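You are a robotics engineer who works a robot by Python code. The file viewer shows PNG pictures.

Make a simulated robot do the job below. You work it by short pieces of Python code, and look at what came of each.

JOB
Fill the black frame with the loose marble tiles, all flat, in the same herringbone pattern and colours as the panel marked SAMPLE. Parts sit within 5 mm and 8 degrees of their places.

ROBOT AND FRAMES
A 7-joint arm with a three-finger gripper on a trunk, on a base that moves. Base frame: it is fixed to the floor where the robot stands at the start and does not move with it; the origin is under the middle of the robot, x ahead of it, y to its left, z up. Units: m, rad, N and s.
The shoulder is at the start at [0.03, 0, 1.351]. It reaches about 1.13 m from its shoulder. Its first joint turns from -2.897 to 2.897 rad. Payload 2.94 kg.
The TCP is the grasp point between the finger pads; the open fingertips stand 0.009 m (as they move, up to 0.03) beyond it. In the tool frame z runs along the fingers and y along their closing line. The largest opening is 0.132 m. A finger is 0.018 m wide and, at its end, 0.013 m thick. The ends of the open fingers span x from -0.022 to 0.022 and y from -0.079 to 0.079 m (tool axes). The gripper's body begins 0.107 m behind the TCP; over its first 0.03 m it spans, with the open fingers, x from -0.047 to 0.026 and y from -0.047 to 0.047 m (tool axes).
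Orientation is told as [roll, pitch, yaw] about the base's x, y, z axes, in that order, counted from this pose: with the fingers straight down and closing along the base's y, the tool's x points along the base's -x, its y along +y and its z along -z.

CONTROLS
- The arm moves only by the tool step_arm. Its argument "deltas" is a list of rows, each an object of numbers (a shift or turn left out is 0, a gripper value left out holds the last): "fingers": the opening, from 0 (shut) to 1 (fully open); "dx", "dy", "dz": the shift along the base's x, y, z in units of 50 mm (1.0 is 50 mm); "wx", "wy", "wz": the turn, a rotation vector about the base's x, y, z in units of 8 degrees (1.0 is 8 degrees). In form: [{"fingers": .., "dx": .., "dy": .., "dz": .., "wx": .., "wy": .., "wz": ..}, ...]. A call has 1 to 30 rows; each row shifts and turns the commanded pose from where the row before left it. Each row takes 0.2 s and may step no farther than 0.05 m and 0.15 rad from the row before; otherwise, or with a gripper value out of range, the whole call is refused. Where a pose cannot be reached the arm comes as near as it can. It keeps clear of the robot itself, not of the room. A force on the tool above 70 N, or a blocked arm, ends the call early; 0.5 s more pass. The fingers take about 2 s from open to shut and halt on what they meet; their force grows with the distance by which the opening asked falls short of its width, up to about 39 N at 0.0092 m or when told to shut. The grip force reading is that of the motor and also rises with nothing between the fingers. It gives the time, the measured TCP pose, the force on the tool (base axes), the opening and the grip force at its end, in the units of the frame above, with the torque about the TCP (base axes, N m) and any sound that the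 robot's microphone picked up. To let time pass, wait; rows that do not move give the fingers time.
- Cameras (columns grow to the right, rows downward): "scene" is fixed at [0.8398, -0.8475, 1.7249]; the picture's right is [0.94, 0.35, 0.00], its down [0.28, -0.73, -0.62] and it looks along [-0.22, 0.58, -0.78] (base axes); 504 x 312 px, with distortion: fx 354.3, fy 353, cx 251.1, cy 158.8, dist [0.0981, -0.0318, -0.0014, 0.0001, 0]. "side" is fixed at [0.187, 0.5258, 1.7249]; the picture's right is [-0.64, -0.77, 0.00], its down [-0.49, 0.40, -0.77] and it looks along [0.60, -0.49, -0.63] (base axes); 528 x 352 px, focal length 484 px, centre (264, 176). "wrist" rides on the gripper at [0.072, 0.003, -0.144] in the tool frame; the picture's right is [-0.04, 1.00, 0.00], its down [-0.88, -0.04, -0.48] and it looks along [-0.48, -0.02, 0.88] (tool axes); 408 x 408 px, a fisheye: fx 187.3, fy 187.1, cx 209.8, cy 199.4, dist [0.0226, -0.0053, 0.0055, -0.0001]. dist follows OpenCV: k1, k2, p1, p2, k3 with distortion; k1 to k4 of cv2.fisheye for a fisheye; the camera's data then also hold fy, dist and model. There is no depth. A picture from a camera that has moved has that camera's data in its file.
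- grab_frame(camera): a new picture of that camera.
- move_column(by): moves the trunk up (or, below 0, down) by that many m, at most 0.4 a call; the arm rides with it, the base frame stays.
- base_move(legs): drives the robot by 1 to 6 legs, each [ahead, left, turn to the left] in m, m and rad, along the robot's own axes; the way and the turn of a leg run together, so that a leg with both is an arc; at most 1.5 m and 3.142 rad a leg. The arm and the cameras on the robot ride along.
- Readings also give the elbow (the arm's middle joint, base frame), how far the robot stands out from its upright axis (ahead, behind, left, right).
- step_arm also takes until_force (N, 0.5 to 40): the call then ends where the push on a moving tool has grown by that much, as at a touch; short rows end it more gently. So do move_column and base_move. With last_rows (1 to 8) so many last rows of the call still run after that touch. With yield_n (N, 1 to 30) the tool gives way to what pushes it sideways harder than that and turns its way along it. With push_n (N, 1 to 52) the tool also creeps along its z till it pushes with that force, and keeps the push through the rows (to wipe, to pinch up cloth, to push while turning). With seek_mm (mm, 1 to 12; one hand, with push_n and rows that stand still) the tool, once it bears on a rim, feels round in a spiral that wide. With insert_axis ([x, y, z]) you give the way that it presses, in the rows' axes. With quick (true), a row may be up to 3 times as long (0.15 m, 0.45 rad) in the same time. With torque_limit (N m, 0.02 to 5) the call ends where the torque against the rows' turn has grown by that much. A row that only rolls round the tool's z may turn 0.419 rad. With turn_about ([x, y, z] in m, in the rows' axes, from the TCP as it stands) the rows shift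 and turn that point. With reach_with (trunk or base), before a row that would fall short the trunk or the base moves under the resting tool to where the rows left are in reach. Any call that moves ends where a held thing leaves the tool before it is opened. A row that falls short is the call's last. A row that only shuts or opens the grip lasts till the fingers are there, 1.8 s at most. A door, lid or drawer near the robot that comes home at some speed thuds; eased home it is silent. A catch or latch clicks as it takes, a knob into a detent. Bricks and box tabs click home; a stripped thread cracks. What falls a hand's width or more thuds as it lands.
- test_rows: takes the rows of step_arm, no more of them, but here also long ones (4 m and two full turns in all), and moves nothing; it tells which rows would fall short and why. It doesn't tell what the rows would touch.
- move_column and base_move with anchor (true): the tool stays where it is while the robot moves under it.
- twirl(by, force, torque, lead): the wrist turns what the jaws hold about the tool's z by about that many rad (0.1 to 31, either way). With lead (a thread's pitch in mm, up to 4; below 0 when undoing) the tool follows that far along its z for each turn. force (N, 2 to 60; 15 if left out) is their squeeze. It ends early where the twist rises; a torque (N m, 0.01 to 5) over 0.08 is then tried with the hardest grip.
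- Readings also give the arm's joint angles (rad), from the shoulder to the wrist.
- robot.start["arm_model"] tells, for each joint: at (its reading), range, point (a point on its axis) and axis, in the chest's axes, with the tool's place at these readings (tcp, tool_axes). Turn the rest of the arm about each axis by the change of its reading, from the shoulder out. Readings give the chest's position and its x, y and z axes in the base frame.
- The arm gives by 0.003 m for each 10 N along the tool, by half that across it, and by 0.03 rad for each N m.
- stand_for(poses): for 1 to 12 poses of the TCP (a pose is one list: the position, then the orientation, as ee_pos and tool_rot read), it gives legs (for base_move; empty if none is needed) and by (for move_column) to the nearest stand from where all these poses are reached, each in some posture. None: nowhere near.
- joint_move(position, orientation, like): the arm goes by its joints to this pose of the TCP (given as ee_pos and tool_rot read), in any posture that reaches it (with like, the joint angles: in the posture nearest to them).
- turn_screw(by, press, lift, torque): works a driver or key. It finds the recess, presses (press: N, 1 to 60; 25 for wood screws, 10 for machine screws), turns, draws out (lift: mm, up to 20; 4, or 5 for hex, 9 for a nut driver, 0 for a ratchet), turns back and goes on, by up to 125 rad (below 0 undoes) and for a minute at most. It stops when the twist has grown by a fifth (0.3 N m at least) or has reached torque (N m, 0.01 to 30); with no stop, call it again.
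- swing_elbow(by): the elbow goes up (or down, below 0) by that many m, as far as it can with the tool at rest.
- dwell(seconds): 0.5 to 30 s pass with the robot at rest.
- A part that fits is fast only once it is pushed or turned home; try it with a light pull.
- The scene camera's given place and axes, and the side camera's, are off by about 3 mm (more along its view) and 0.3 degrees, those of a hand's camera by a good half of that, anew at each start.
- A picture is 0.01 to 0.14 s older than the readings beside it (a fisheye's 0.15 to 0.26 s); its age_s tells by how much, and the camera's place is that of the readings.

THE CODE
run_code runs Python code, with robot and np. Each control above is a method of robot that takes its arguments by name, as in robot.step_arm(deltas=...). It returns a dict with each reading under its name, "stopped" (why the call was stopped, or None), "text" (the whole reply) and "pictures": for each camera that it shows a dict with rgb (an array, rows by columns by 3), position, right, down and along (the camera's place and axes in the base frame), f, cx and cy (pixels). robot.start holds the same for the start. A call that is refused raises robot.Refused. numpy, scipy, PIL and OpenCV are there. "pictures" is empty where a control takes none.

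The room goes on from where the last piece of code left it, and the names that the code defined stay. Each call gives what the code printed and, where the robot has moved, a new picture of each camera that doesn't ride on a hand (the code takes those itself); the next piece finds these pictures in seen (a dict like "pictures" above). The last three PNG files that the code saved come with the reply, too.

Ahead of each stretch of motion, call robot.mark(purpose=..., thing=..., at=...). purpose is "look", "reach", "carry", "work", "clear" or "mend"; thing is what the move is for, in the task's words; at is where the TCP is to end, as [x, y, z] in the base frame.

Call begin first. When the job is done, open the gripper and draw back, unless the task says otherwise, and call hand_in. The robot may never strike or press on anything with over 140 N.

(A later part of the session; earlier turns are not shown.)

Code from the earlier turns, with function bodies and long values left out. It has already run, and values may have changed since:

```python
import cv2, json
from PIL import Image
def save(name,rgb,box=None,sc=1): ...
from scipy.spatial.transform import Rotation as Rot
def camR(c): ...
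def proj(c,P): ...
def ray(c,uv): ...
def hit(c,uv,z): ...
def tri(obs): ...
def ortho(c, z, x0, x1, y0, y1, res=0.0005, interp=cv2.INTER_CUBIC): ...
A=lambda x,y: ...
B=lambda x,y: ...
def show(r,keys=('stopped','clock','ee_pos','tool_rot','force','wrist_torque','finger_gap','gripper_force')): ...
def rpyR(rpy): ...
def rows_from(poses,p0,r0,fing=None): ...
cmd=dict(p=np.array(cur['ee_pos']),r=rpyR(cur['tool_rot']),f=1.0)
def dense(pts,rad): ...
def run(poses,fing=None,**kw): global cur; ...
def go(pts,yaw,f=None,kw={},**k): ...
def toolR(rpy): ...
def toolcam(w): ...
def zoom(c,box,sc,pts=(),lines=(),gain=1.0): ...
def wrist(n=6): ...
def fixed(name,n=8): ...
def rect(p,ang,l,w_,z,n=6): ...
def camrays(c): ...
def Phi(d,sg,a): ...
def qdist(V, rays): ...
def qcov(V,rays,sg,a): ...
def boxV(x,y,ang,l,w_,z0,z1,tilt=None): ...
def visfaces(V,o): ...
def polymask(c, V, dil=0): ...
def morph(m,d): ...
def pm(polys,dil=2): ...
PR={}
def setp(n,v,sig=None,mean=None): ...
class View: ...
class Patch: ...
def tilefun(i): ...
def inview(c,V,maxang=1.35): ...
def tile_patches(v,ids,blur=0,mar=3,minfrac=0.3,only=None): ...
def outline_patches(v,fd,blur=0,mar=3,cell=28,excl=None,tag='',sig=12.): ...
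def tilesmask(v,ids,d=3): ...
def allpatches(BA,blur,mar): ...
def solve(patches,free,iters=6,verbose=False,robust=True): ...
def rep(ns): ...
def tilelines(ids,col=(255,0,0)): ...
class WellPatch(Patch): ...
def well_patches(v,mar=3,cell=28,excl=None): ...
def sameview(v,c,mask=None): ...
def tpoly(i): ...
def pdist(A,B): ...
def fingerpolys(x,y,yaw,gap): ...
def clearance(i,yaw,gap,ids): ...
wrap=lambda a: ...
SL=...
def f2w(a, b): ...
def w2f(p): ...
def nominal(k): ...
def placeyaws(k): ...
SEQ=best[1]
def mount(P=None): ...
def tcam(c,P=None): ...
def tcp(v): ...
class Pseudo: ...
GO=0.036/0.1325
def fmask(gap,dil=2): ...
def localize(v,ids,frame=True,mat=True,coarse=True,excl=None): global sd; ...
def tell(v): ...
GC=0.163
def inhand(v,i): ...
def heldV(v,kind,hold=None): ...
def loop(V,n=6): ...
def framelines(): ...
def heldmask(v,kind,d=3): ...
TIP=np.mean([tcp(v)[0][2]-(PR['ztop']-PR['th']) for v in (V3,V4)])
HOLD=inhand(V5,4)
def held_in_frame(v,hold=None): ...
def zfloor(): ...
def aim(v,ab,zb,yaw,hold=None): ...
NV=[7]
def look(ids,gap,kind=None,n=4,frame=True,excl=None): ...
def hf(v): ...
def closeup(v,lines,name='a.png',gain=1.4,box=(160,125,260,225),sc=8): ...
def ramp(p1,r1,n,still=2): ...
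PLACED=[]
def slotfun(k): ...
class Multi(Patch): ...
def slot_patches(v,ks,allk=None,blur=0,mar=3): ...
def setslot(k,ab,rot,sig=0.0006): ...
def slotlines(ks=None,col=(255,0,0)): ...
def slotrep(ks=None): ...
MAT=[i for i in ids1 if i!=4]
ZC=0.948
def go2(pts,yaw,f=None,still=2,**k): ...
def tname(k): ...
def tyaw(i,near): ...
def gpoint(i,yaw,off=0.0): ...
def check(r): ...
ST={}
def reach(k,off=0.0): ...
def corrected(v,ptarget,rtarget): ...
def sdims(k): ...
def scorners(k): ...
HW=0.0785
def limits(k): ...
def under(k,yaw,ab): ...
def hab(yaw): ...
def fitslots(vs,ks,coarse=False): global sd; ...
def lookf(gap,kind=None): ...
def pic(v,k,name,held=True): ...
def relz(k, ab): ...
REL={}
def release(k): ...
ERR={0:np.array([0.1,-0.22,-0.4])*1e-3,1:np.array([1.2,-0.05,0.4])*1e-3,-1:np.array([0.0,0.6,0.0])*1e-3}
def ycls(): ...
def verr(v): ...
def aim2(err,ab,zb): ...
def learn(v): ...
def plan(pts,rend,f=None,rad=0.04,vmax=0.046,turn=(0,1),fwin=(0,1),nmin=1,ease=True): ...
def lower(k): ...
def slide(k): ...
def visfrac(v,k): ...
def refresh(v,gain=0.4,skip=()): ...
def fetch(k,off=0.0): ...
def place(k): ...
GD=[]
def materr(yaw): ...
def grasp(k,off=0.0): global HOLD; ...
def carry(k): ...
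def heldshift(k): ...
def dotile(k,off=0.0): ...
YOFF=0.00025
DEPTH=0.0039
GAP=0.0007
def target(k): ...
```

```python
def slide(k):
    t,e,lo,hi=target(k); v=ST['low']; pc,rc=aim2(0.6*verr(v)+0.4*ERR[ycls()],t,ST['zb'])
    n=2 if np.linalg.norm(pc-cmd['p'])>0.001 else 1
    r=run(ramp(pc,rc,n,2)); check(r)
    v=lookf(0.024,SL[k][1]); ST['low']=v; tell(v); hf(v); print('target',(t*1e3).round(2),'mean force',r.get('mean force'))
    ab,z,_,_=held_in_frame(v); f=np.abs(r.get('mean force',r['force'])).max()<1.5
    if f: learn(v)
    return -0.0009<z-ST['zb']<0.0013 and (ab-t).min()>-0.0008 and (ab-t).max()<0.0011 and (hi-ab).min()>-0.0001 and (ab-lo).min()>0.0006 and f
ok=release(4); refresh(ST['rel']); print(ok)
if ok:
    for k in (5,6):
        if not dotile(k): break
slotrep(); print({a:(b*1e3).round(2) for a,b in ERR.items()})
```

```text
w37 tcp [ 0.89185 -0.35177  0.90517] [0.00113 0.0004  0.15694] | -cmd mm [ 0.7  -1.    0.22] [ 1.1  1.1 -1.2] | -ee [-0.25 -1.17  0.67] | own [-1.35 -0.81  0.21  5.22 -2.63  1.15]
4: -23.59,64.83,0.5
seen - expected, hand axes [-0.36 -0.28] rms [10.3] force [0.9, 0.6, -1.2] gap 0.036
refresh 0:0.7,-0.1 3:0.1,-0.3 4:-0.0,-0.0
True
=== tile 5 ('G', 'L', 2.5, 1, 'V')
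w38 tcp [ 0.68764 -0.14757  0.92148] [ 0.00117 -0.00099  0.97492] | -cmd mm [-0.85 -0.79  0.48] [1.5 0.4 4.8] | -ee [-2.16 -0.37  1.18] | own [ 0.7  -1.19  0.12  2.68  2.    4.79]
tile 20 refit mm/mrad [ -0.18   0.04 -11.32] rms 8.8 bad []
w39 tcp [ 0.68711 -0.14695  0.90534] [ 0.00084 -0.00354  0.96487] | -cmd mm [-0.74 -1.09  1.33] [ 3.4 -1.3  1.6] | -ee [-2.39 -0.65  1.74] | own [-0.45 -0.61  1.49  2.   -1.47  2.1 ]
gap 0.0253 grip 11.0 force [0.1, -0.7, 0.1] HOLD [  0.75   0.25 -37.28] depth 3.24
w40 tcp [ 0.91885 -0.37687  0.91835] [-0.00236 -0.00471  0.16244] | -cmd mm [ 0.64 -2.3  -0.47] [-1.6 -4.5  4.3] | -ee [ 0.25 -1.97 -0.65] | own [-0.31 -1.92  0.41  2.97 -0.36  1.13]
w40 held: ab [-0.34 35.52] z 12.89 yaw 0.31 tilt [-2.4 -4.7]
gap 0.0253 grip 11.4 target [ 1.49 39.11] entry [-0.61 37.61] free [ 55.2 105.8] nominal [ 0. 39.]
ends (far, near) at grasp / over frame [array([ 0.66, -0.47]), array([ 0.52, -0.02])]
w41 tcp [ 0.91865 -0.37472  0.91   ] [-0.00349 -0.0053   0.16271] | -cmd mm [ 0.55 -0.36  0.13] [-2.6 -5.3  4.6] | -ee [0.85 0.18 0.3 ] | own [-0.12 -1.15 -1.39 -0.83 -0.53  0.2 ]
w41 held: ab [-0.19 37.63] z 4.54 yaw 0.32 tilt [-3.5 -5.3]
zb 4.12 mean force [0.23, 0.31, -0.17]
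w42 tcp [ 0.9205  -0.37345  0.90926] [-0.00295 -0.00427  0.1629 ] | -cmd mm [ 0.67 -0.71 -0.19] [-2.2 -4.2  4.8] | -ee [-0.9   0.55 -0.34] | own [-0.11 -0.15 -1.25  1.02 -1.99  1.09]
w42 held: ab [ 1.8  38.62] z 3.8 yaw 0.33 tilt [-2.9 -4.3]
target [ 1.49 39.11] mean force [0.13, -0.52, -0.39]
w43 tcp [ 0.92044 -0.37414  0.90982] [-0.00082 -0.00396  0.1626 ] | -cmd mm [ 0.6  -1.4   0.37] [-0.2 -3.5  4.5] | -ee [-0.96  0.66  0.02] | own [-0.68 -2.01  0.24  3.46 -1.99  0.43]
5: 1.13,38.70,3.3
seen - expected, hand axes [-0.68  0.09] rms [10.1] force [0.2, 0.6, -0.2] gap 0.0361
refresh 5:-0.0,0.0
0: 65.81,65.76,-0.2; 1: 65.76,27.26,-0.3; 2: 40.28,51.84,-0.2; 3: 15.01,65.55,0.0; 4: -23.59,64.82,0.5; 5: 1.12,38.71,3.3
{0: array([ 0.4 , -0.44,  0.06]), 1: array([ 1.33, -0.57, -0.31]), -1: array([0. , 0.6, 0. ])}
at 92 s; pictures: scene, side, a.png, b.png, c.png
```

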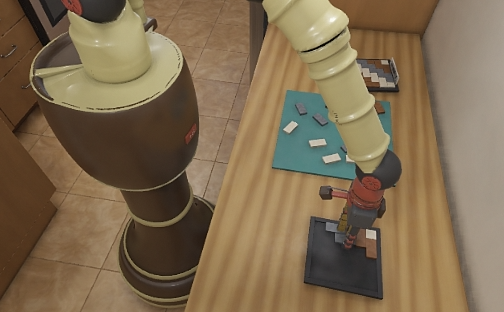

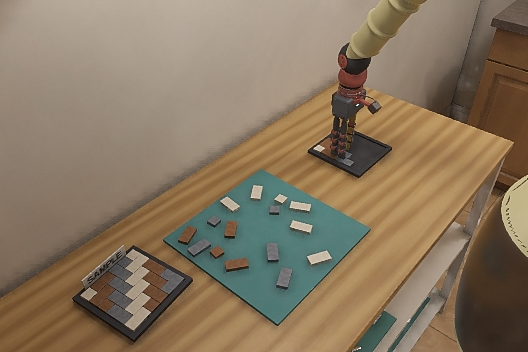

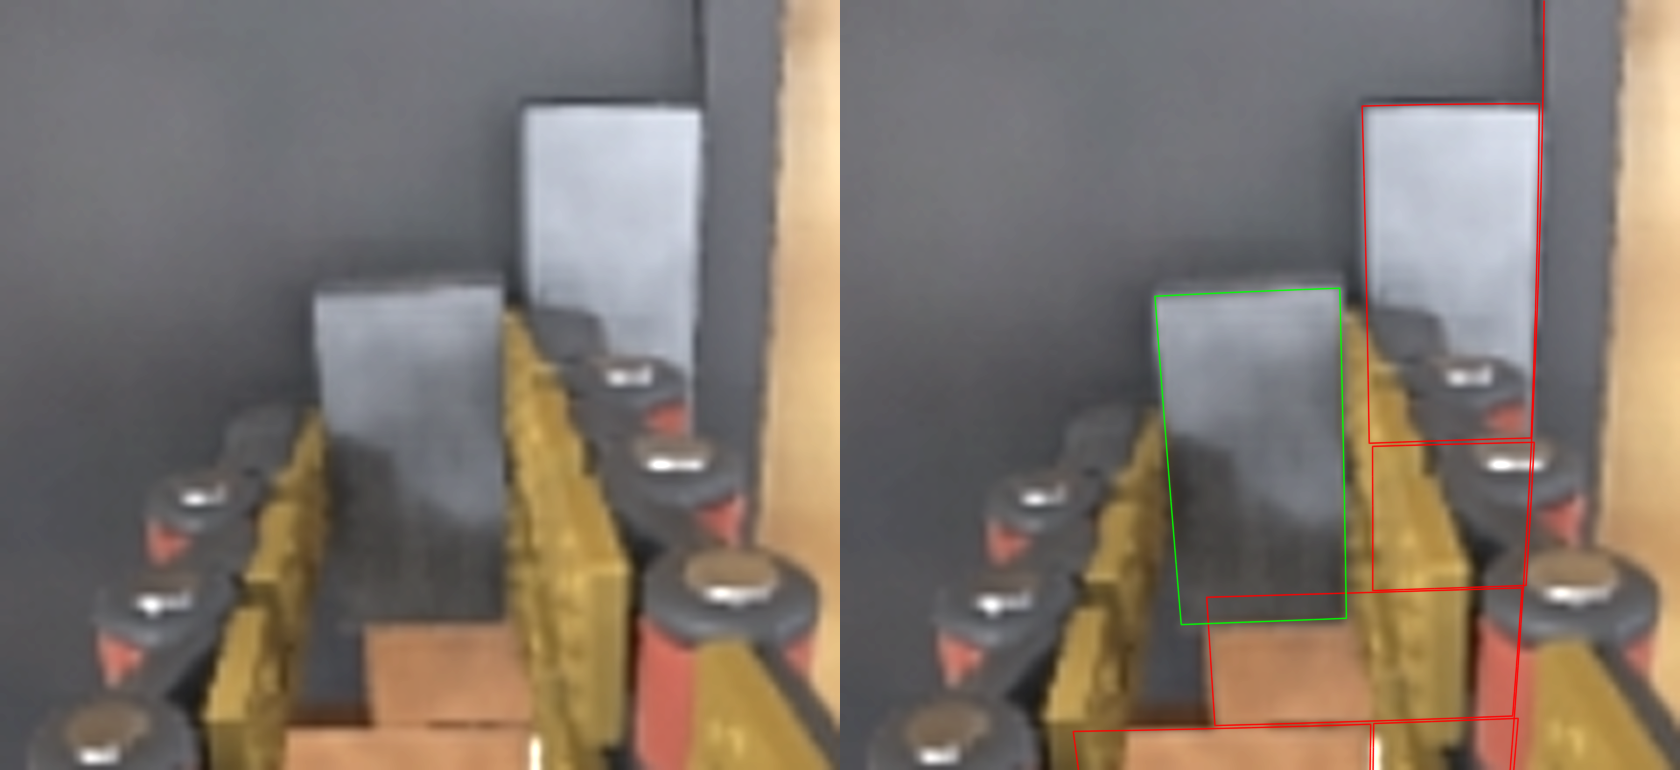

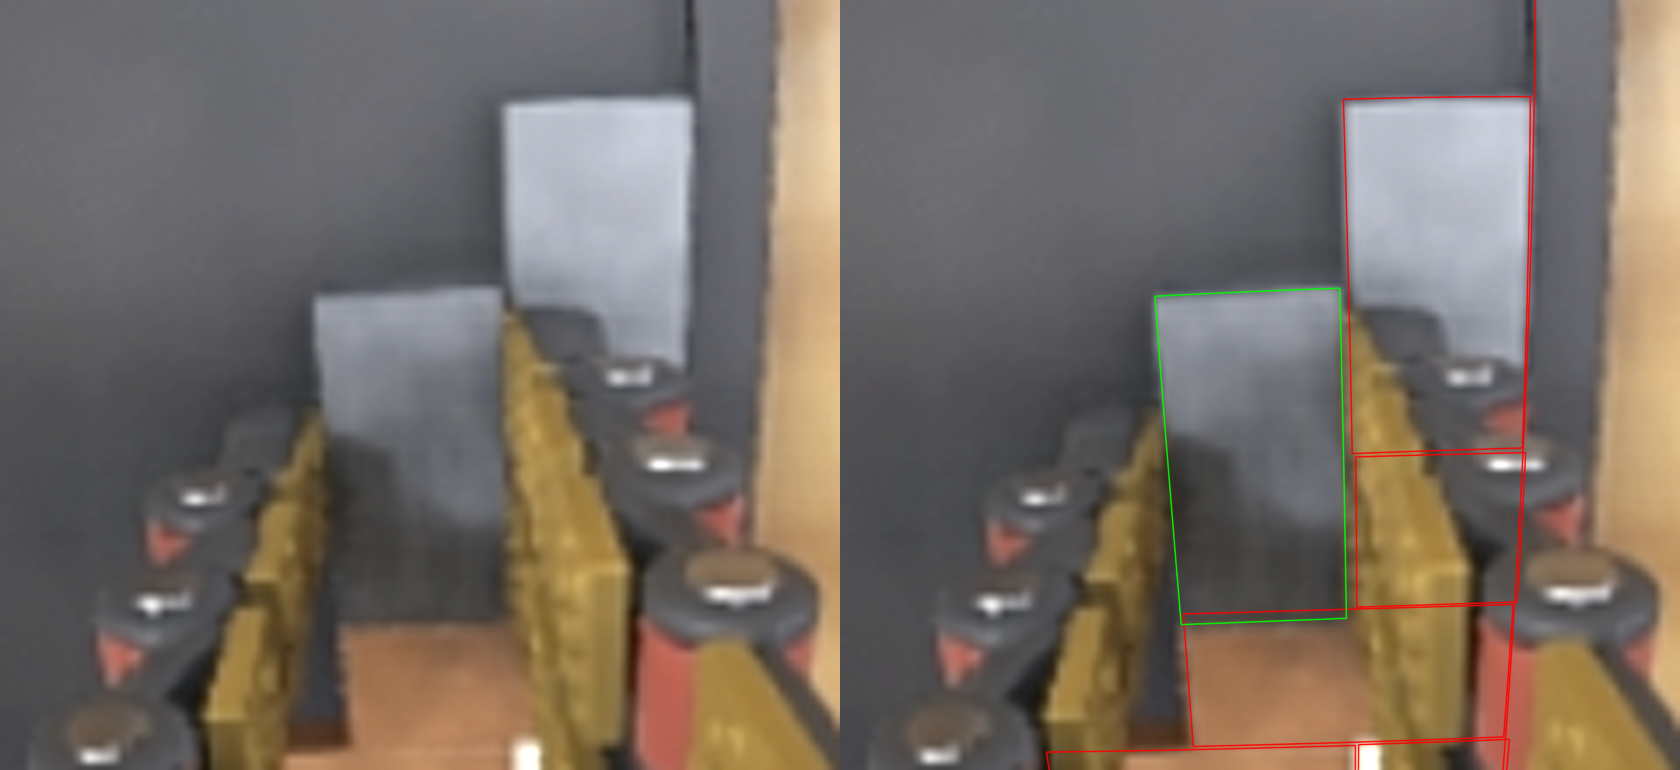

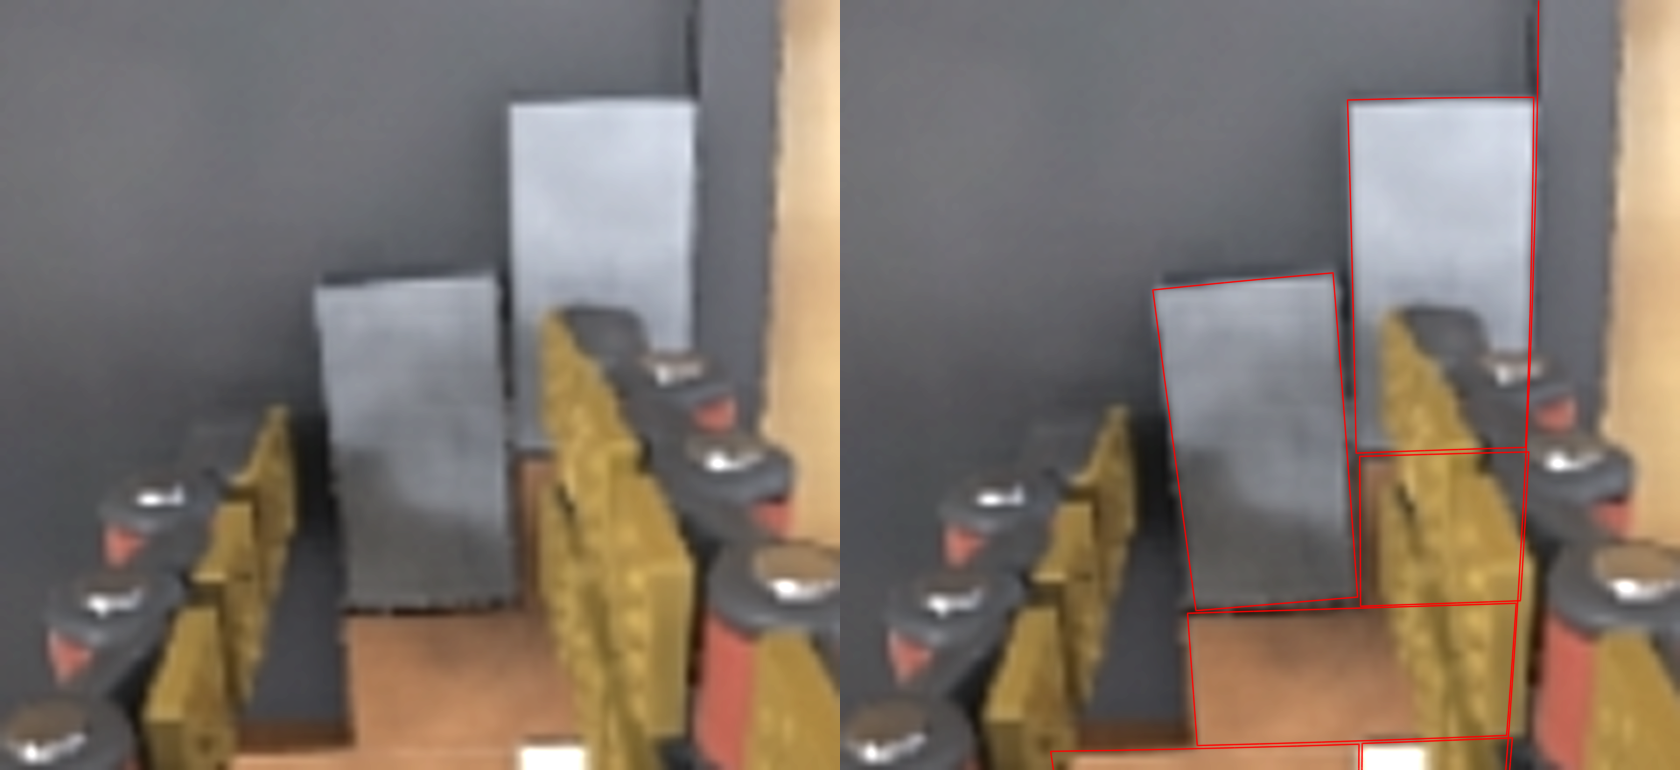

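```python
PR['s5r']=np.radians(2.2); PR['s5b']=0.0387
def limits(k,soft=False):
    d=np.array(sdims(k)); n=nominal(k); hi=HW-d/2; lo=-HW+d/2
    for j in PLACED:
        if j==k: continue
        dj=np.array(sdims(j)); nj=nominal(j); C=scorners(j); cj=np.array([PR[f's{j}a'],PR[f's{j}b']])
        for ax in (0,1):
            o=1-ax
            if nj[ax]>n[ax]+0.01 and abs(nj[o]-n[o])<(d[o]+dj[o])/2-0.005:
                e=C[np.argsort(C[:,ax])[:2]]; e=e[np.argsort(e[:,o])]
                edge=np.interp([n[o]-d[o]/2,n[o]+d[o]/2],e[:,o],e[:,ax]).min()
                if soft: edge=max(edge,cj[ax]-dj[ax]/2)
                hi[ax]=min(hi[ax],edge-d[ax]/2)
    return lo,hi
def target(k):
    lo,hi=limits(k); hs=limits(k,True)[1]; n=nominal(k); t=np.minimum(hs-GAP*np.array([1,0.7]),n+0.0020); e=np.zeros(2)
    for ax in (0,1):
        last=n[ax]-lo[ax]<0.005
        if last: t[ax]=(lo[ax]+hi[ax])/2; e[ax]=t[ax]
        else: e[ax]=min(t[ax],hi[ax]-(0.0026,0.0020)[ax])
    return t,e,lo,hs
def release(k):
    v0=ST['low']; ab,z,ang,_=held_in_frame(v0)
    robot.mark(purpose='clear',thing=tname(k),at=list(cmd['p']))
    r=run([(cmd['p'],cmd['r'])]*2,[GO]*2); check(r)
    v=lookf(r['finger_gap']); ST['rel']=v; tell(v)
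    setslot(k,ab,np.radians((ang+45)%90-45)); ps=fitslots([v],[k],True)
    m=np.array([PR[f's{k}a'],PR[f's{k}b']]); d=Rot.from_euler('z',-(ST['yp']-PR['fa'])).apply(np.r_[m-ab,0])[:2]
    REL[k]=dict(ab=ab,m=m,d=d,v=v,z=z)
    slotrep([k]); print('seen - expected, hand axes',(d*1e3).round(2),'rms',[round(float(p.rms),1) for p in ps],'force',r['force'],'gap',r['finger_gap'])
    return np.abs(d).max()<0.0012 and abs(PR[f's{k}r'])<0.04
for k in (6,):
    if not dotile(k): break
slotrep(); print({a:(b*1e3).round(2) for a,b in ERR.items()})
```

```text
=== tile 6 ('G', 'L', 1.5, 2, 'V')
w44 tcp [0.75939 0.03277 0.92194] [-0.00594  0.00032 -0.62919] | -cmd mm [0.63 1.28 0.94] [-4.6  3.8  5.4] | -ee [-0.61  2.57 -0.26] | own [-0.22  2.03  1.64 -0.51  1.28  1.4 ]
tile 15 refit mm/mrad [-0.07 -0.05 23.83] rms 15.6 bad [('w44:t15', 15.9)]
w45 tcp [0.75846 0.03201 0.90476] [-0.00462 -0.00413 -0.62097] | -cmd mm [0.27 0.91 0.66] [-6.2 -0.7 -0.7] | -ee [-0.74  2.21  0.56] | own [-1.55  0.73 -1.15  1.53 -0.16  0.24]
gap 0.0252 grip 12.0 force [0.1, 1.1, 0.3] HOLD [  0.38   0.25 -36.7 ] depth 3.82
w46 tcp [ 0.94885 -0.39817  0.91788] [-0.0078  -0.00365  0.15675] | -cmd mm [ 1.05 -2.15 -0.45] [-7.1 -4.3 -1.4] | -ee [-0.35 -1.97 -1.02] | own [-0.13 -2.22 -0.52 -0.74 -1.36  1.09]
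w46 held: ab [25.54  9.58] z 12.99 yaw -0.02 tilt [-7.8 -3.7]
gap 0.0252 grip 11.7 target [27.06 13.21] entry [25.03 11.67] free [80.8 79.7] nominal [26. 13.]
ends (far, near) at grasp / over frame [array([-0.18, -0.37]), array([-0.83, -0.44])]
w47 tcp [ 0.94868 -0.39669  0.91008] [-0.00626 -0.00459  0.15719] | -cmd mm [ 1.08 -0.85  0.15] [-5.5 -5.  -0.9] | -ee [-0.82 -0.39 -0.42] | own [ 0.8   0.39 -0.57 -0.26 -2.84  1.34]
w47 held: ab [25.63 11.13] z 5.2 yaw 0.01 tilt [-6.3 -4.6]
zb 4.7 mean force [0.02, 0.1, -0.36]
w48 tcp [ 0.94915 -0.39481  0.90981] [-0.00712 -0.00524  0.15712] | -cmd mm [ 0.06 -0.92  0.35] [-6.2 -5.8 -1. ] | -ee [-1.45  0.09 -0.69] | own [-0.04 -1.52 -1.49 -0.55 -2.37  1.37]
w48 held: ab [26.42 12.89] z 4.93 yaw 0.0 tilt [-7.1 -5.2]
target [27.06 13.21] mean force [-0.59, 0.14, 0.13]
w49 tcp [ 0.94917 -0.39474  0.91016] [-0.0037  -0.00405  0.15674] | -cmd mm [ 0.08 -0.85  0.7 ] [-3.  -4.1 -1.4] | -ee [-1.43 -0.14 -0.54] | own [ 0.13 -2.08 -1.34  2.32 -1.71  1.02]
6: 25.52,13.01,1.1
seen - expected, hand axes [-0.89  0.12] rms [9.9] force [0.0, 0.4, -0.2] gap 0.036
refresh 4:0.2,0.2 6:-0.0,0.0
0: 65.81,65.76,-0.2; 1: 65.76,27.26,-0.3; 2: 40.28,51.84,-0.2; 3: 15.01,65.55,0.0; 4: -23.50,64.91,0.3; 5: 1.12,38.70,2.2; 6: 25.52,13.01,1.1
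{0: array([ 0.44, -0.63,  0.15]), 1: array([ 1.33, -0.57, -0.31]), -1: array([0. , 0.6, 0. ])}
at 105 s; pictures: scene, side, a.png, b.png, c.png
```

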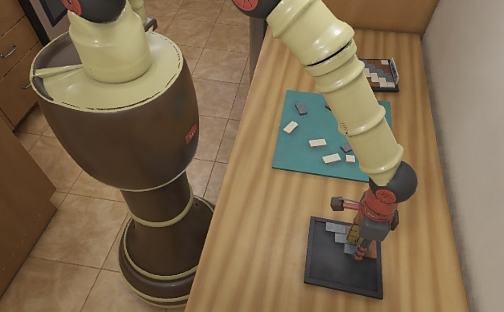

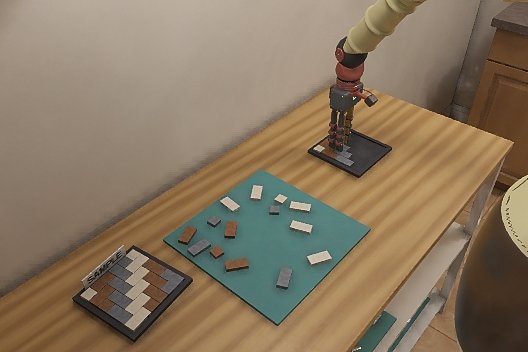

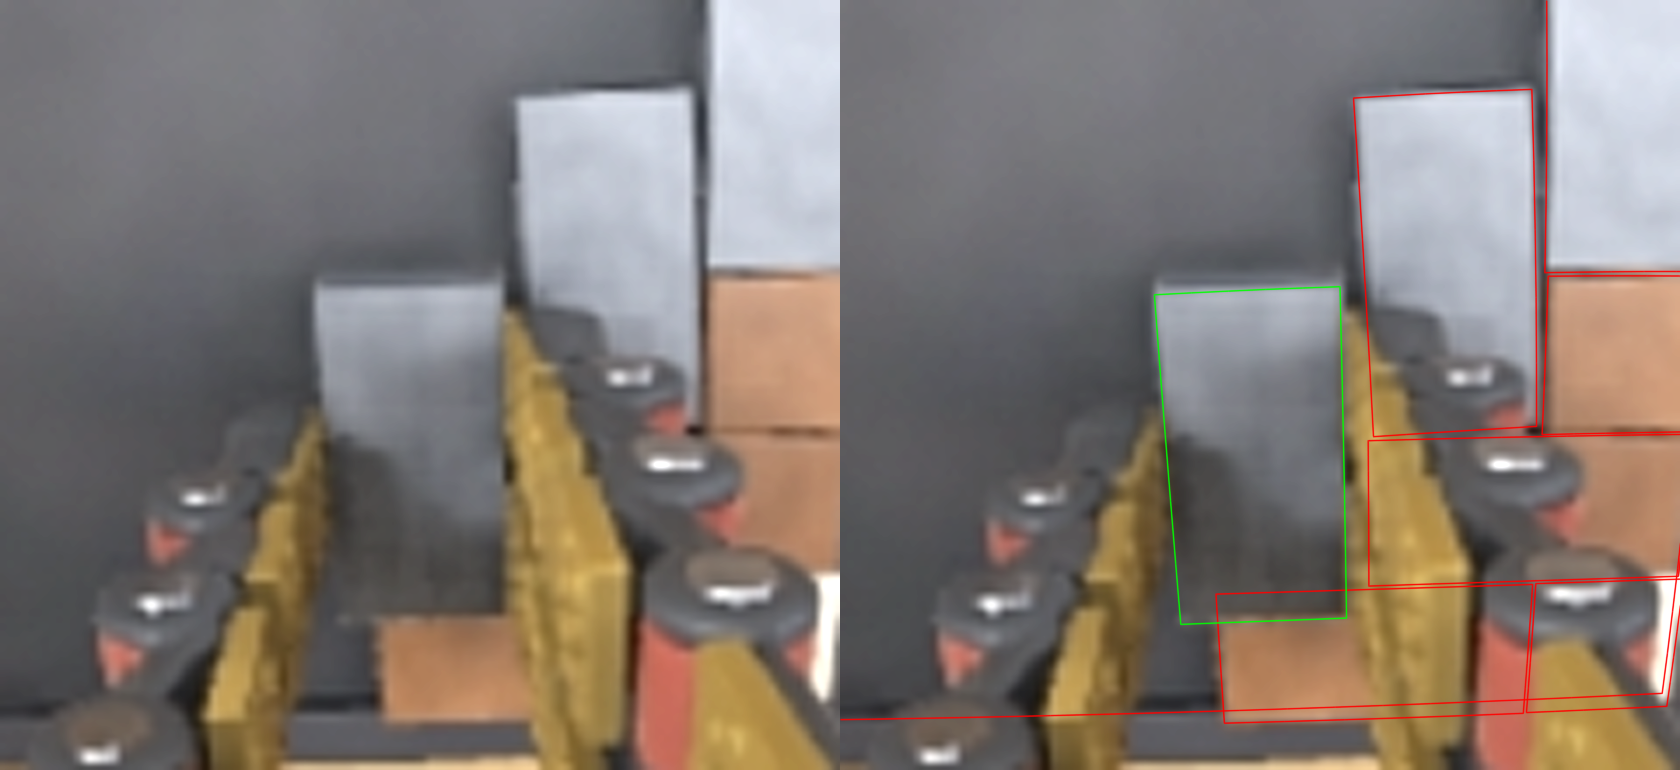

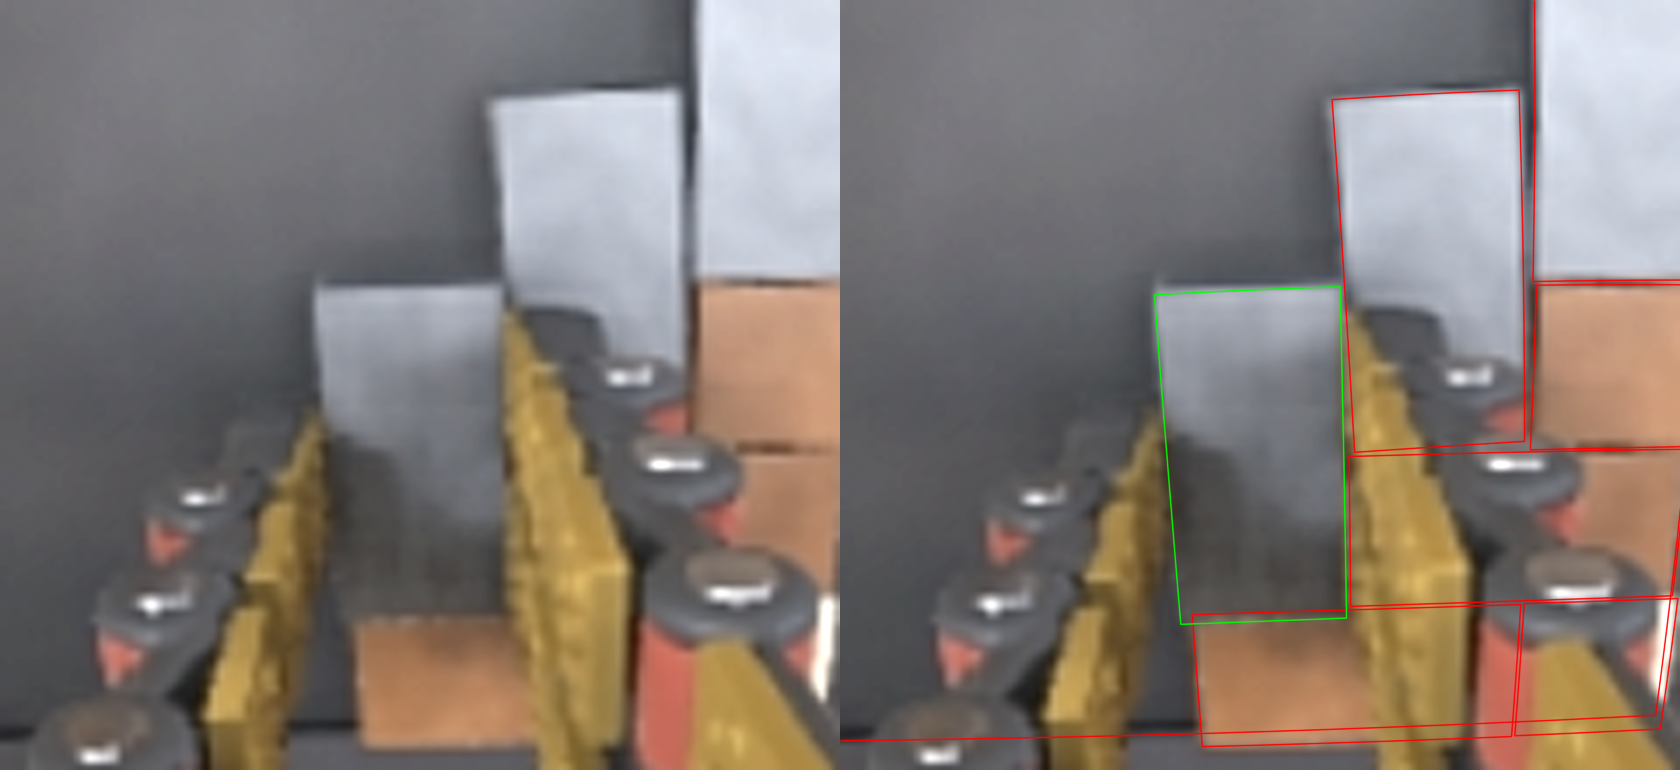

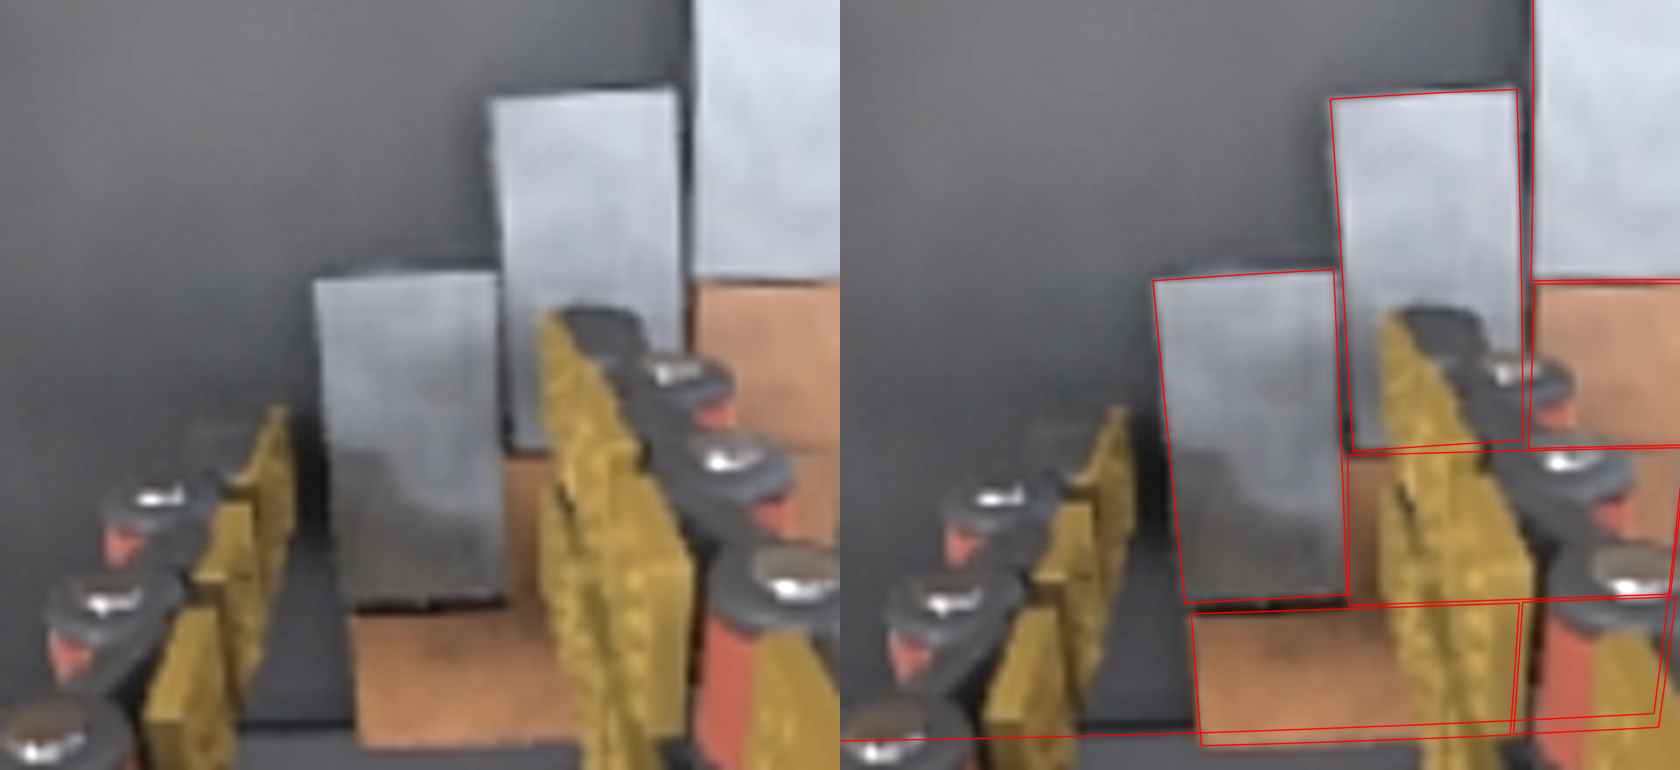

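```python
def planned(k): return 0.0654-0.0257*np.array([SL[k][2],SL[k][3]])
def hardlimit(k):
    # where slot k would stand with every joint before it closed
    pos={}
    for j in range(k+1):
        d=np.array(sdims(j)); n=nominal(j); hi=HW-d/2
        for m in pos:
            dm=np.array(sdims(m)); nm=nominal(m)
            for ax in (0,1):
                o=1-ax
                if nm[ax]>n[ax]+0.01 and abs(nm[o]-n[o])<(d[o]+dm[o])/2-0.005: hi[ax]=min(hi[ax],pos[m][ax]-dm[ax]/2-d[ax]/2)
        pos[j]=hi
    return pos[k]
def target(k):
    lo,hi=limits(k); n=nominal(k); hl=hardlimit(k); t=np.minimum(planned(k)+0.0002,hl-0.0007); e=np.zeros(2)
    for ax in (0,1):
        last=n[ax]-lo[ax]<0.005
        if last: t[ax]=(lo[ax]+hi[ax])/2; e[ax]=t[ax]
        else: e[ax]=min(t[ax],hi[ax]-(0.0026,0.0020)[ax])
    return t,e,lo,hi
for k in range(7,21): print(k,(planned(k)*1e3).round(1),(hardlimit(k)*1e3).round(1),(nominal(k)*1e3).round(1))
def slide(k):
    t,e,lo,hi=target(k); v=ST['low']; pc,rc=aim2(0.6*verr(v)+0.4*ERR[ycls()],t,ST['zb'])
    n=2 if np.linalg.norm(pc-cmd['p'])>0.001 else 1
    r=run(ramp(pc,rc,n,2)); check(r)
    v=lookf(0.024,SL[k][1]); ST['low']=v; tell(v); hf(v); print('target',(t*1e3).round(2),'mean force',r.get('mean force'))
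    ab,z,_,_=held_in_frame(v); f=np.abs(r.get('mean force',r['force'])).max()<1.5
    if f: learn(v)
    return -0.0009<z-ST['zb']<0.0013 and (ab-t).min()>-0.0009 and (ab-t).max()<0.0011 and (hardlimit(k)-ab).min()>-0.0001 and (ab-lo).min()>0.0008 and f
def dotile(k,off=0.0):
    print('=== tile',k,SL[k])
    if not fetch(k,off): print('STOP in fetch'); return False
    hs=heldshift(k); print('ends (far, near) at grasp / over frame',hs)
    if np.abs(hs[0]-hs[1]).max()>1.2: print('STOP slip?'); return False
    HOLD[0]+=np.clip(np.mean(hs),-0.8,0.8)*1e-3*0.8-0.0001
    return place(k)
for k in (7,8):
    if not dotile(k): break
slotrep(); print({a:(b*1e3).round(2) for a,b in ERR.items()})
```

```text
7 [ 52.6 -11.7] [ 53. -10.] [ 52. -13.]
8 [ 65.4 -37.4] [ 66. -35.] [ 65. -39.]
9 [ 65.4 -63.1] [ 66. -60.] [ 65. -65.]
10 [ 39.7 -50.2] [ 41. -48.] [ 39. -52.]
11 [ 14.  -24.6] [ 15. -23.] [ 13. -26.]
12 [-11.7   1.1] [-10.   3.] [-13.   0.]
13 [-37.4  26.8] [-35.  28.] [-39.  26.]
14 [-63.1  52.6] [-60.  53.] [-65.  52.]
15 [-63.1  14. ] [-60.  15.] [-65.  13.]
16 [-50.2 -11.7] [-48. -10.] [-52. -13.]
17 [-24.6 -37.4] [-23. -35.] [-26. -39.]
18 [  1.1 -63.1] [  3. -61.] [  0. -65.]
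19 [-37.4 -63.1] [-35. -60.] [-39. -65.]
20 [-63.1 -50.2] [-61. -48.] [-65. -52.]
=== tile 7 ('G', 'L', 0.5, 3, 'V')
w50 tcp [0.68339 0.06138 0.92188] [-0.00546  0.00146 -0.94413] | -cmd mm [-1.    2.16  0.88] [-2.   5.3  5.2] | -ee [-3.41  2.98  1.28] | own [-1.45  1.55  0.86  2.33  4.29 -0.09]
tile 18 refit mm/mrad [0.18 0.02 5.11] rms 16.4 bad [('w50:t18', 16.3)]
STOP in fetch
0: 65.81,65.76,-0.2; 1: 65.76,27.26,-0.3; 2: 40.28,51.84,-0.2; 3: 15.01,65.55,0.0; 4: -23.50,64.91,0.3; 5: 1.12,38.70,2.2; 6: 25.52,13.01,1.1
{0: array([ 0.44, -0.63,  0.15]), 1: array([ 1.33, -0.57, -0.31]), -1: array([0. , 0.6, 0. ])}
at 110 s; pictures: scene, side, a.png
```

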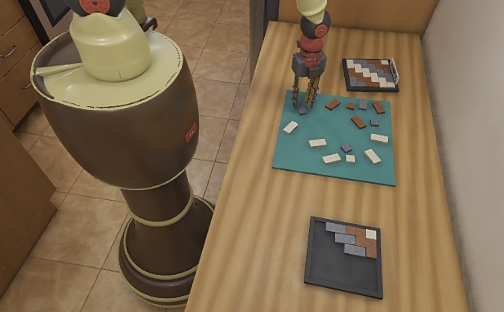

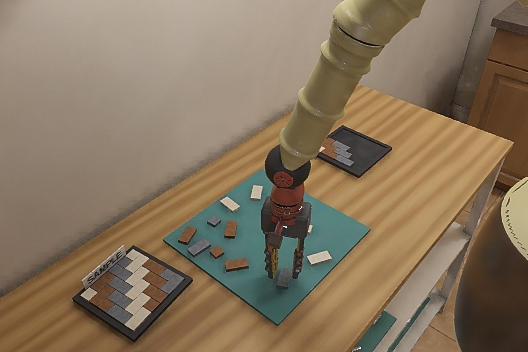

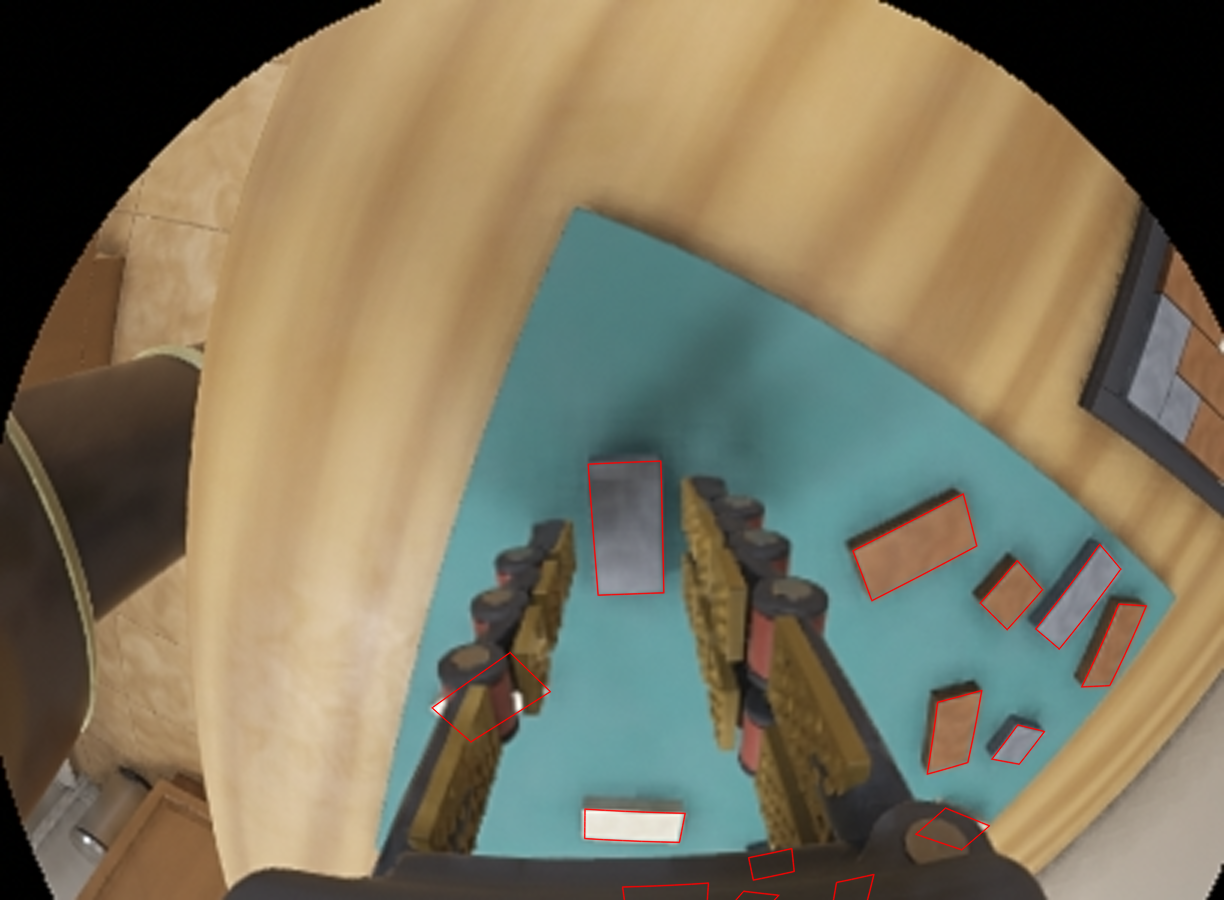

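```python
def _design(s,P):
    Rw,o=s.v.pose(P); V=(s.fun(P)-o)@Rw
    cs=[qcov(V[:4],s.rays,s.sg,s.a)]+[qcov(V[f],s.rays,s.sg,s.a) for f in s.faces]
    bg=1-sum(cs); cols=cs+[bg,bg*s.uv[:,0],bg*s.uv[:,1]]
    if ':t' in s.tag: cols+=[cs[0]*s.uv[:,0],cs[0]*s.uv[:,1],cs[0]*s.uv[:,1]**2]
    if s.shadow:
        d=np.maximum(-qdist(V[4:],s.rays),0); cols.append(bg*np.exp(-np.sqrt((d*d).sum(1))/4))
    return np.stack(cols,1),len(cs)
Patch.design=_design
def dotile(k,off=0.0,start=0):
    print('=== tile',k,SL[k])
    if start<1 and not reach(k,off):
        Image.fromarray(zoom(ST['hover'].cam(),np.array([0,0,408,300]),3,lines=tilelines(MAT))).save('a.png'); print('STOP after reach'); return False
    if start<2 and not grasp(k,off):
        v=ST['grasp']; closeup(v,[(loop(heldV(v,SL[k][1])[:4]),(0,255,0))],'a.png',gain=1.1); print('STOP after grasp'); return False
    if start<3:
        ok=carry(k); pic(ST['over'],k,'a.png')
        if not ok: print('STOP after carry'); return False
    hs=heldshift(k); print('ends (far, near) at grasp / over frame',hs)
    if start<3 and np.abs(hs[0]-hs[1]).max()>1.2: print('STOP slip?'); return False
    HOLD[0]+=np.clip(np.mean(hs),-0.8,0.8)*1e-3*0.8-0.0001
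    return place(k)
if dotile(7,start=1): dotile(8)
slotrep(); print({a:(b*1e3).round(2) for a,b in ERR.items()})
```

```text
=== tile 7 ('G', 'L', 0.5, 3, 'V')
w51 tcp [0.68362 0.05958 0.90536] [-0.00624  0.00484 -0.94566] | -cmd mm [-0.78  1.25  1.31] [ 0.3  7.9 -1.4] | -ee [-1.28  3.58  1.36] | own [-0.85  1.68  1.38  5.85  2.81 -3.19]
gap 0.025 grip 12.2 force [0.2, -0.1, 0.4] HOLD [  1.01   0.25 -37.28] depth 3.22
w52 tcp [ 0.97766 -0.42077  0.91966] [-0.00214 -0.0015   0.15734] | -cmd mm [ 1.47 -3.5   0.84] [-1.9 -1.3 -0.8] | -ee [-0.24 -1.27  0.16] | own [ 0.32 -2.42  0.05 -0.35 -2.08  1.38]
w52 held: ab [ 51.02 -17.04] z 14.19 yaw 0.01 tilt [-2.1 -1.5]
gap 0.025 grip 11.4 target [ 52.3 -11.5] entry [ 50.4  -13.97] free [106.  54.] nominal [ 52. -13.]
ends (far, near) at grasp / over frame [array([-0.39, -0.83]), array([ 1.37, -0.95])]
STOP slip?
0: 65.81,65.76,-0.2; 1: 65.76,27.26,-0.3; 2: 40.28,51.84,-0.2; 3: 15.01,65.55,0.0; 4: -23.50,64.91,0.3; 5: 1.12,38.70,2.2; 6: 25.52,13.01,1.1
{0: array([ 0.44, -0.63,  0.15]), 1: array([ 1.33, -0.57, -0.31]), -1: array([0. , 0.6, 0. ])}
at 117 s; pictures: scene, side, a.png
```

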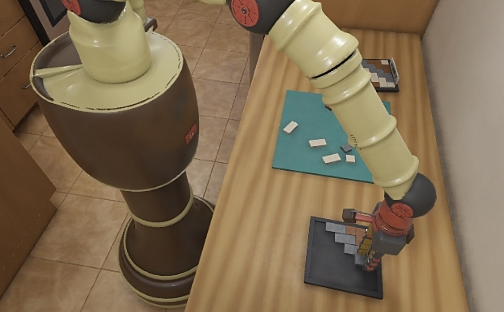

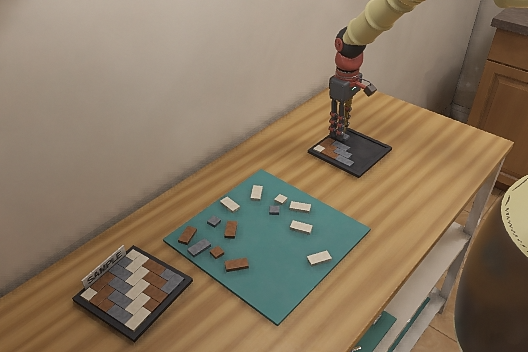

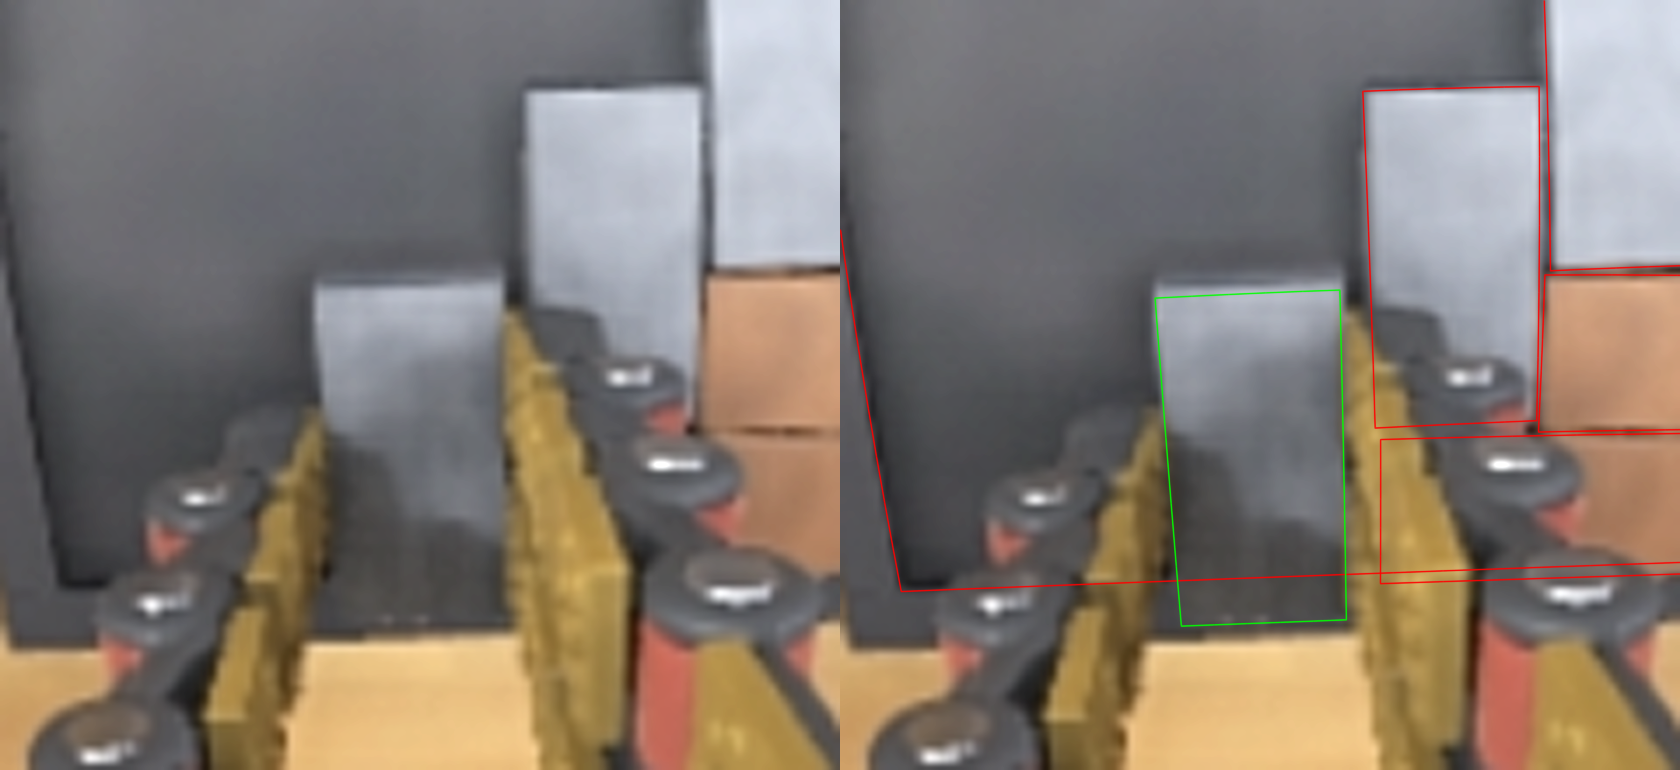

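```python
def dotile(k,off=0.0,start=0):
    print('=== tile',k,SL[k])
    if start<1 and not reach(k,off):
        Image.fromarray(zoom(ST['hover'].cam(),np.array([0,0,408,300]),3,lines=tilelines(MAT))).save('a.png'); print('STOP after reach'); return False
    if start<2 and not grasp(k,off):
        v=ST['grasp']; closeup(v,[(loop(heldV(v,SL[k][1])[:4]),(0,255,0))],'a.png',gain=1.1); print('STOP after grasp'); return False
    if start<3:
        ok=carry(k); pic(ST['over'],k,'a.png')
        if not ok: print('STOP after carry'); return False
    hs=heldshift(k); print('ends (far, near) at grasp / over frame',hs)
    if start<3 and np.abs(hs[0]-hs[1]).min()>0.7: print('STOP slip?'); return False
    HOLD[0]+=np.clip(np.median(hs),-0.8,0.8)*1e-3*0.8-0.0001
    return place(k)
if dotile(7,start=3): dotile(8)
slotrep(); print({a:(b*1e3).round(2) for a,b in ERR.items()})
```

```text
=== tile 7 ('G', 'L', 0.5, 3, 'V')
ends (far, near) at grasp / over frame [array([-0.39, -0.83]), array([ 1.37, -0.95])]
w53 tcp [ 0.97733 -0.41852  0.90936] [-0.00113 -0.00295  0.15748] | -cmd mm [ 0.86 -1.63 -0.24] [-0.6 -2.6 -0.6] | -ee [-0.57 -0.42 -0.94] | own [-1.2  -1.25  0.14 -1.75 -2.88  2.48]
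w53 held: ab [ 50.51 -14.73] z 3.89 yaw 0.02 tilt [-1.1 -3. ]
zb 4.12 mean force [-0.04, 0.01, -0.18]
w54 tcp [ 0.97885 -0.4148   0.90909] [-0.00266 -0.00109  0.15776] | -cmd mm [ 0.88 -1.06 -0.62] [-2.5 -1.  -0.3] | -ee [0.25 0.4  0.29] | own [-0.04 -1.   -0.6  -3.36 -0.35 -0.4 ]
w54 held: ab [ 52.52 -11.35] z 3.62 yaw 0.04 tilt [-2.7 -1.1]
target [ 52.3 -11.5] mean force [0.4, 0.01, 0.02]
w55 tcp [ 0.97867 -0.41471  0.9093 ] [-0.00202 -0.00121  0.15769] | -cmd mm [ 0.7  -0.96 -0.41] [-1.8 -1.  -0.4] | -ee [0.17 0.49 0.3 ] | own [-0.32 -0.99 -0.59 -3.46 -1.49 -0.17]
7: 51.96,-11.15,1.5
seen - expected, hand axes [-0.56  0.2 ] rms [10.7] force [-0.3, -0.6, 0.2] gap 0.0359
refresh 3:-0.1,0.5 4:-0.0,0.4 5:-0.1,0.9 7:-0.0,-0.0
=== tile 8 ('G', 'S', 0, 4, 'S')
w56 tcp [ 0.86487 -0.06358  0.92218] [-0.00476 -0.00257 -0.72362] | -cmd mm [-0.28  0.49  1.18] [-5.3  1.2  6.2] | -ee [-1.43  2.42 -0.12] | own [-0.42  1.2   0.08 -2.   -1.22 -1.12]
tile 9 refit mm/mrad [  0.13   0.32 -18.83] rms 6.8 bad []
w57 tcp [ 0.8655  -0.06464  0.90474] [-0.00955 -0.00271 -0.7376 ] | -cmd mm [0.34 0.02 0.95] [-8.9  4.4  3.6] | -ee [-0.2   2.26  0.44] | own [-0.83  0.09 -0.19 -2.53  1.05  2.06]
gap 0.0253 grip 11.2 force [-0.4, -0.7, -0.5] HOLD [ -0.82   0.25 -36.67] depth 3.84
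w58 tcp [ 0.99437 -0.43989  0.91751] [-0.00185 -0.0064   0.15503] | -cmd mm [-0.07 -1.34 -0.96] [-0.8 -6.1 -3.1] | -ee [-0.63 -1.09 -1.09] | own [ 0.12 -1.22 -2.36 -0.2  -0.98 -0.06]
w58 held: ab [ 62.88 -38.52] z 12.65 yaw -0.12 tilt [-1.8 -6.4]
gap 0.0253 grip 12.2 target [ 65.3 -37.2] entry [ 63.4  -38.16] free [132.   29.8] nominal [ 65. -39.]
ends (far, near) at grasp / over frame [array([ 0.41, -0.26]), array([ 0.74, -0.21])]
w59 tcp [ 0.99467 -0.43935  0.91055] [-0.00285 -0.00671  0.15545] | -cmd mm [-0.   -0.84  0.38] [-1.8 -6.6 -2.7] | -ee [-0.23  0.15  0.45] | own [-0.05 -0.48  1.16 -2.21 -0.61  1.59]
w59 held: ab [ 63.25 -38.08] z 5.69 yaw -0.09 tilt [-2.9 -6.7]
zb 4.73 mean force [-0.27, 0.06, -0.53]
w60 tcp [ 0.99549 -0.43801  0.90863] [-0.00276 -0.00625  0.15541] | -cmd mm [-1.14 -0.65 -0.72] [-1.7 -6.1 -2.7] | -ee [-1.61 -0.41 -0.47] | own [-1.16 -1.14 -0.73  0.15 -2.09 -0.07]
w60 held: ab [ 64.25 -36.88] z 3.77 yaw -0.1 tilt [-2.8 -6.3]
target [ 65.3 -37.2] mean force [0.17, 0.1, -0.14]
STOP after slide
0: 65.81,65.76,-0.2; 1: 65.76,27.26,-0.3; 2: 40.28,51.84,-0.2; 3: 14.97,65.75,-0.0; 4: -23.51,65.06,0.2; 5: 1.02,39.54,2.6; 6: 25.52,13.01,1.1; 7: 51.96,-11.17,1.5
{0: array([ 0.07, -0.84, -0.17]), 1: array([ 1.33, -0.57, -0.31]), -1: array([0. , 0.6, 0. ])}
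at 133 s; pictures: scene, side, c.png, a.png, b.png
```

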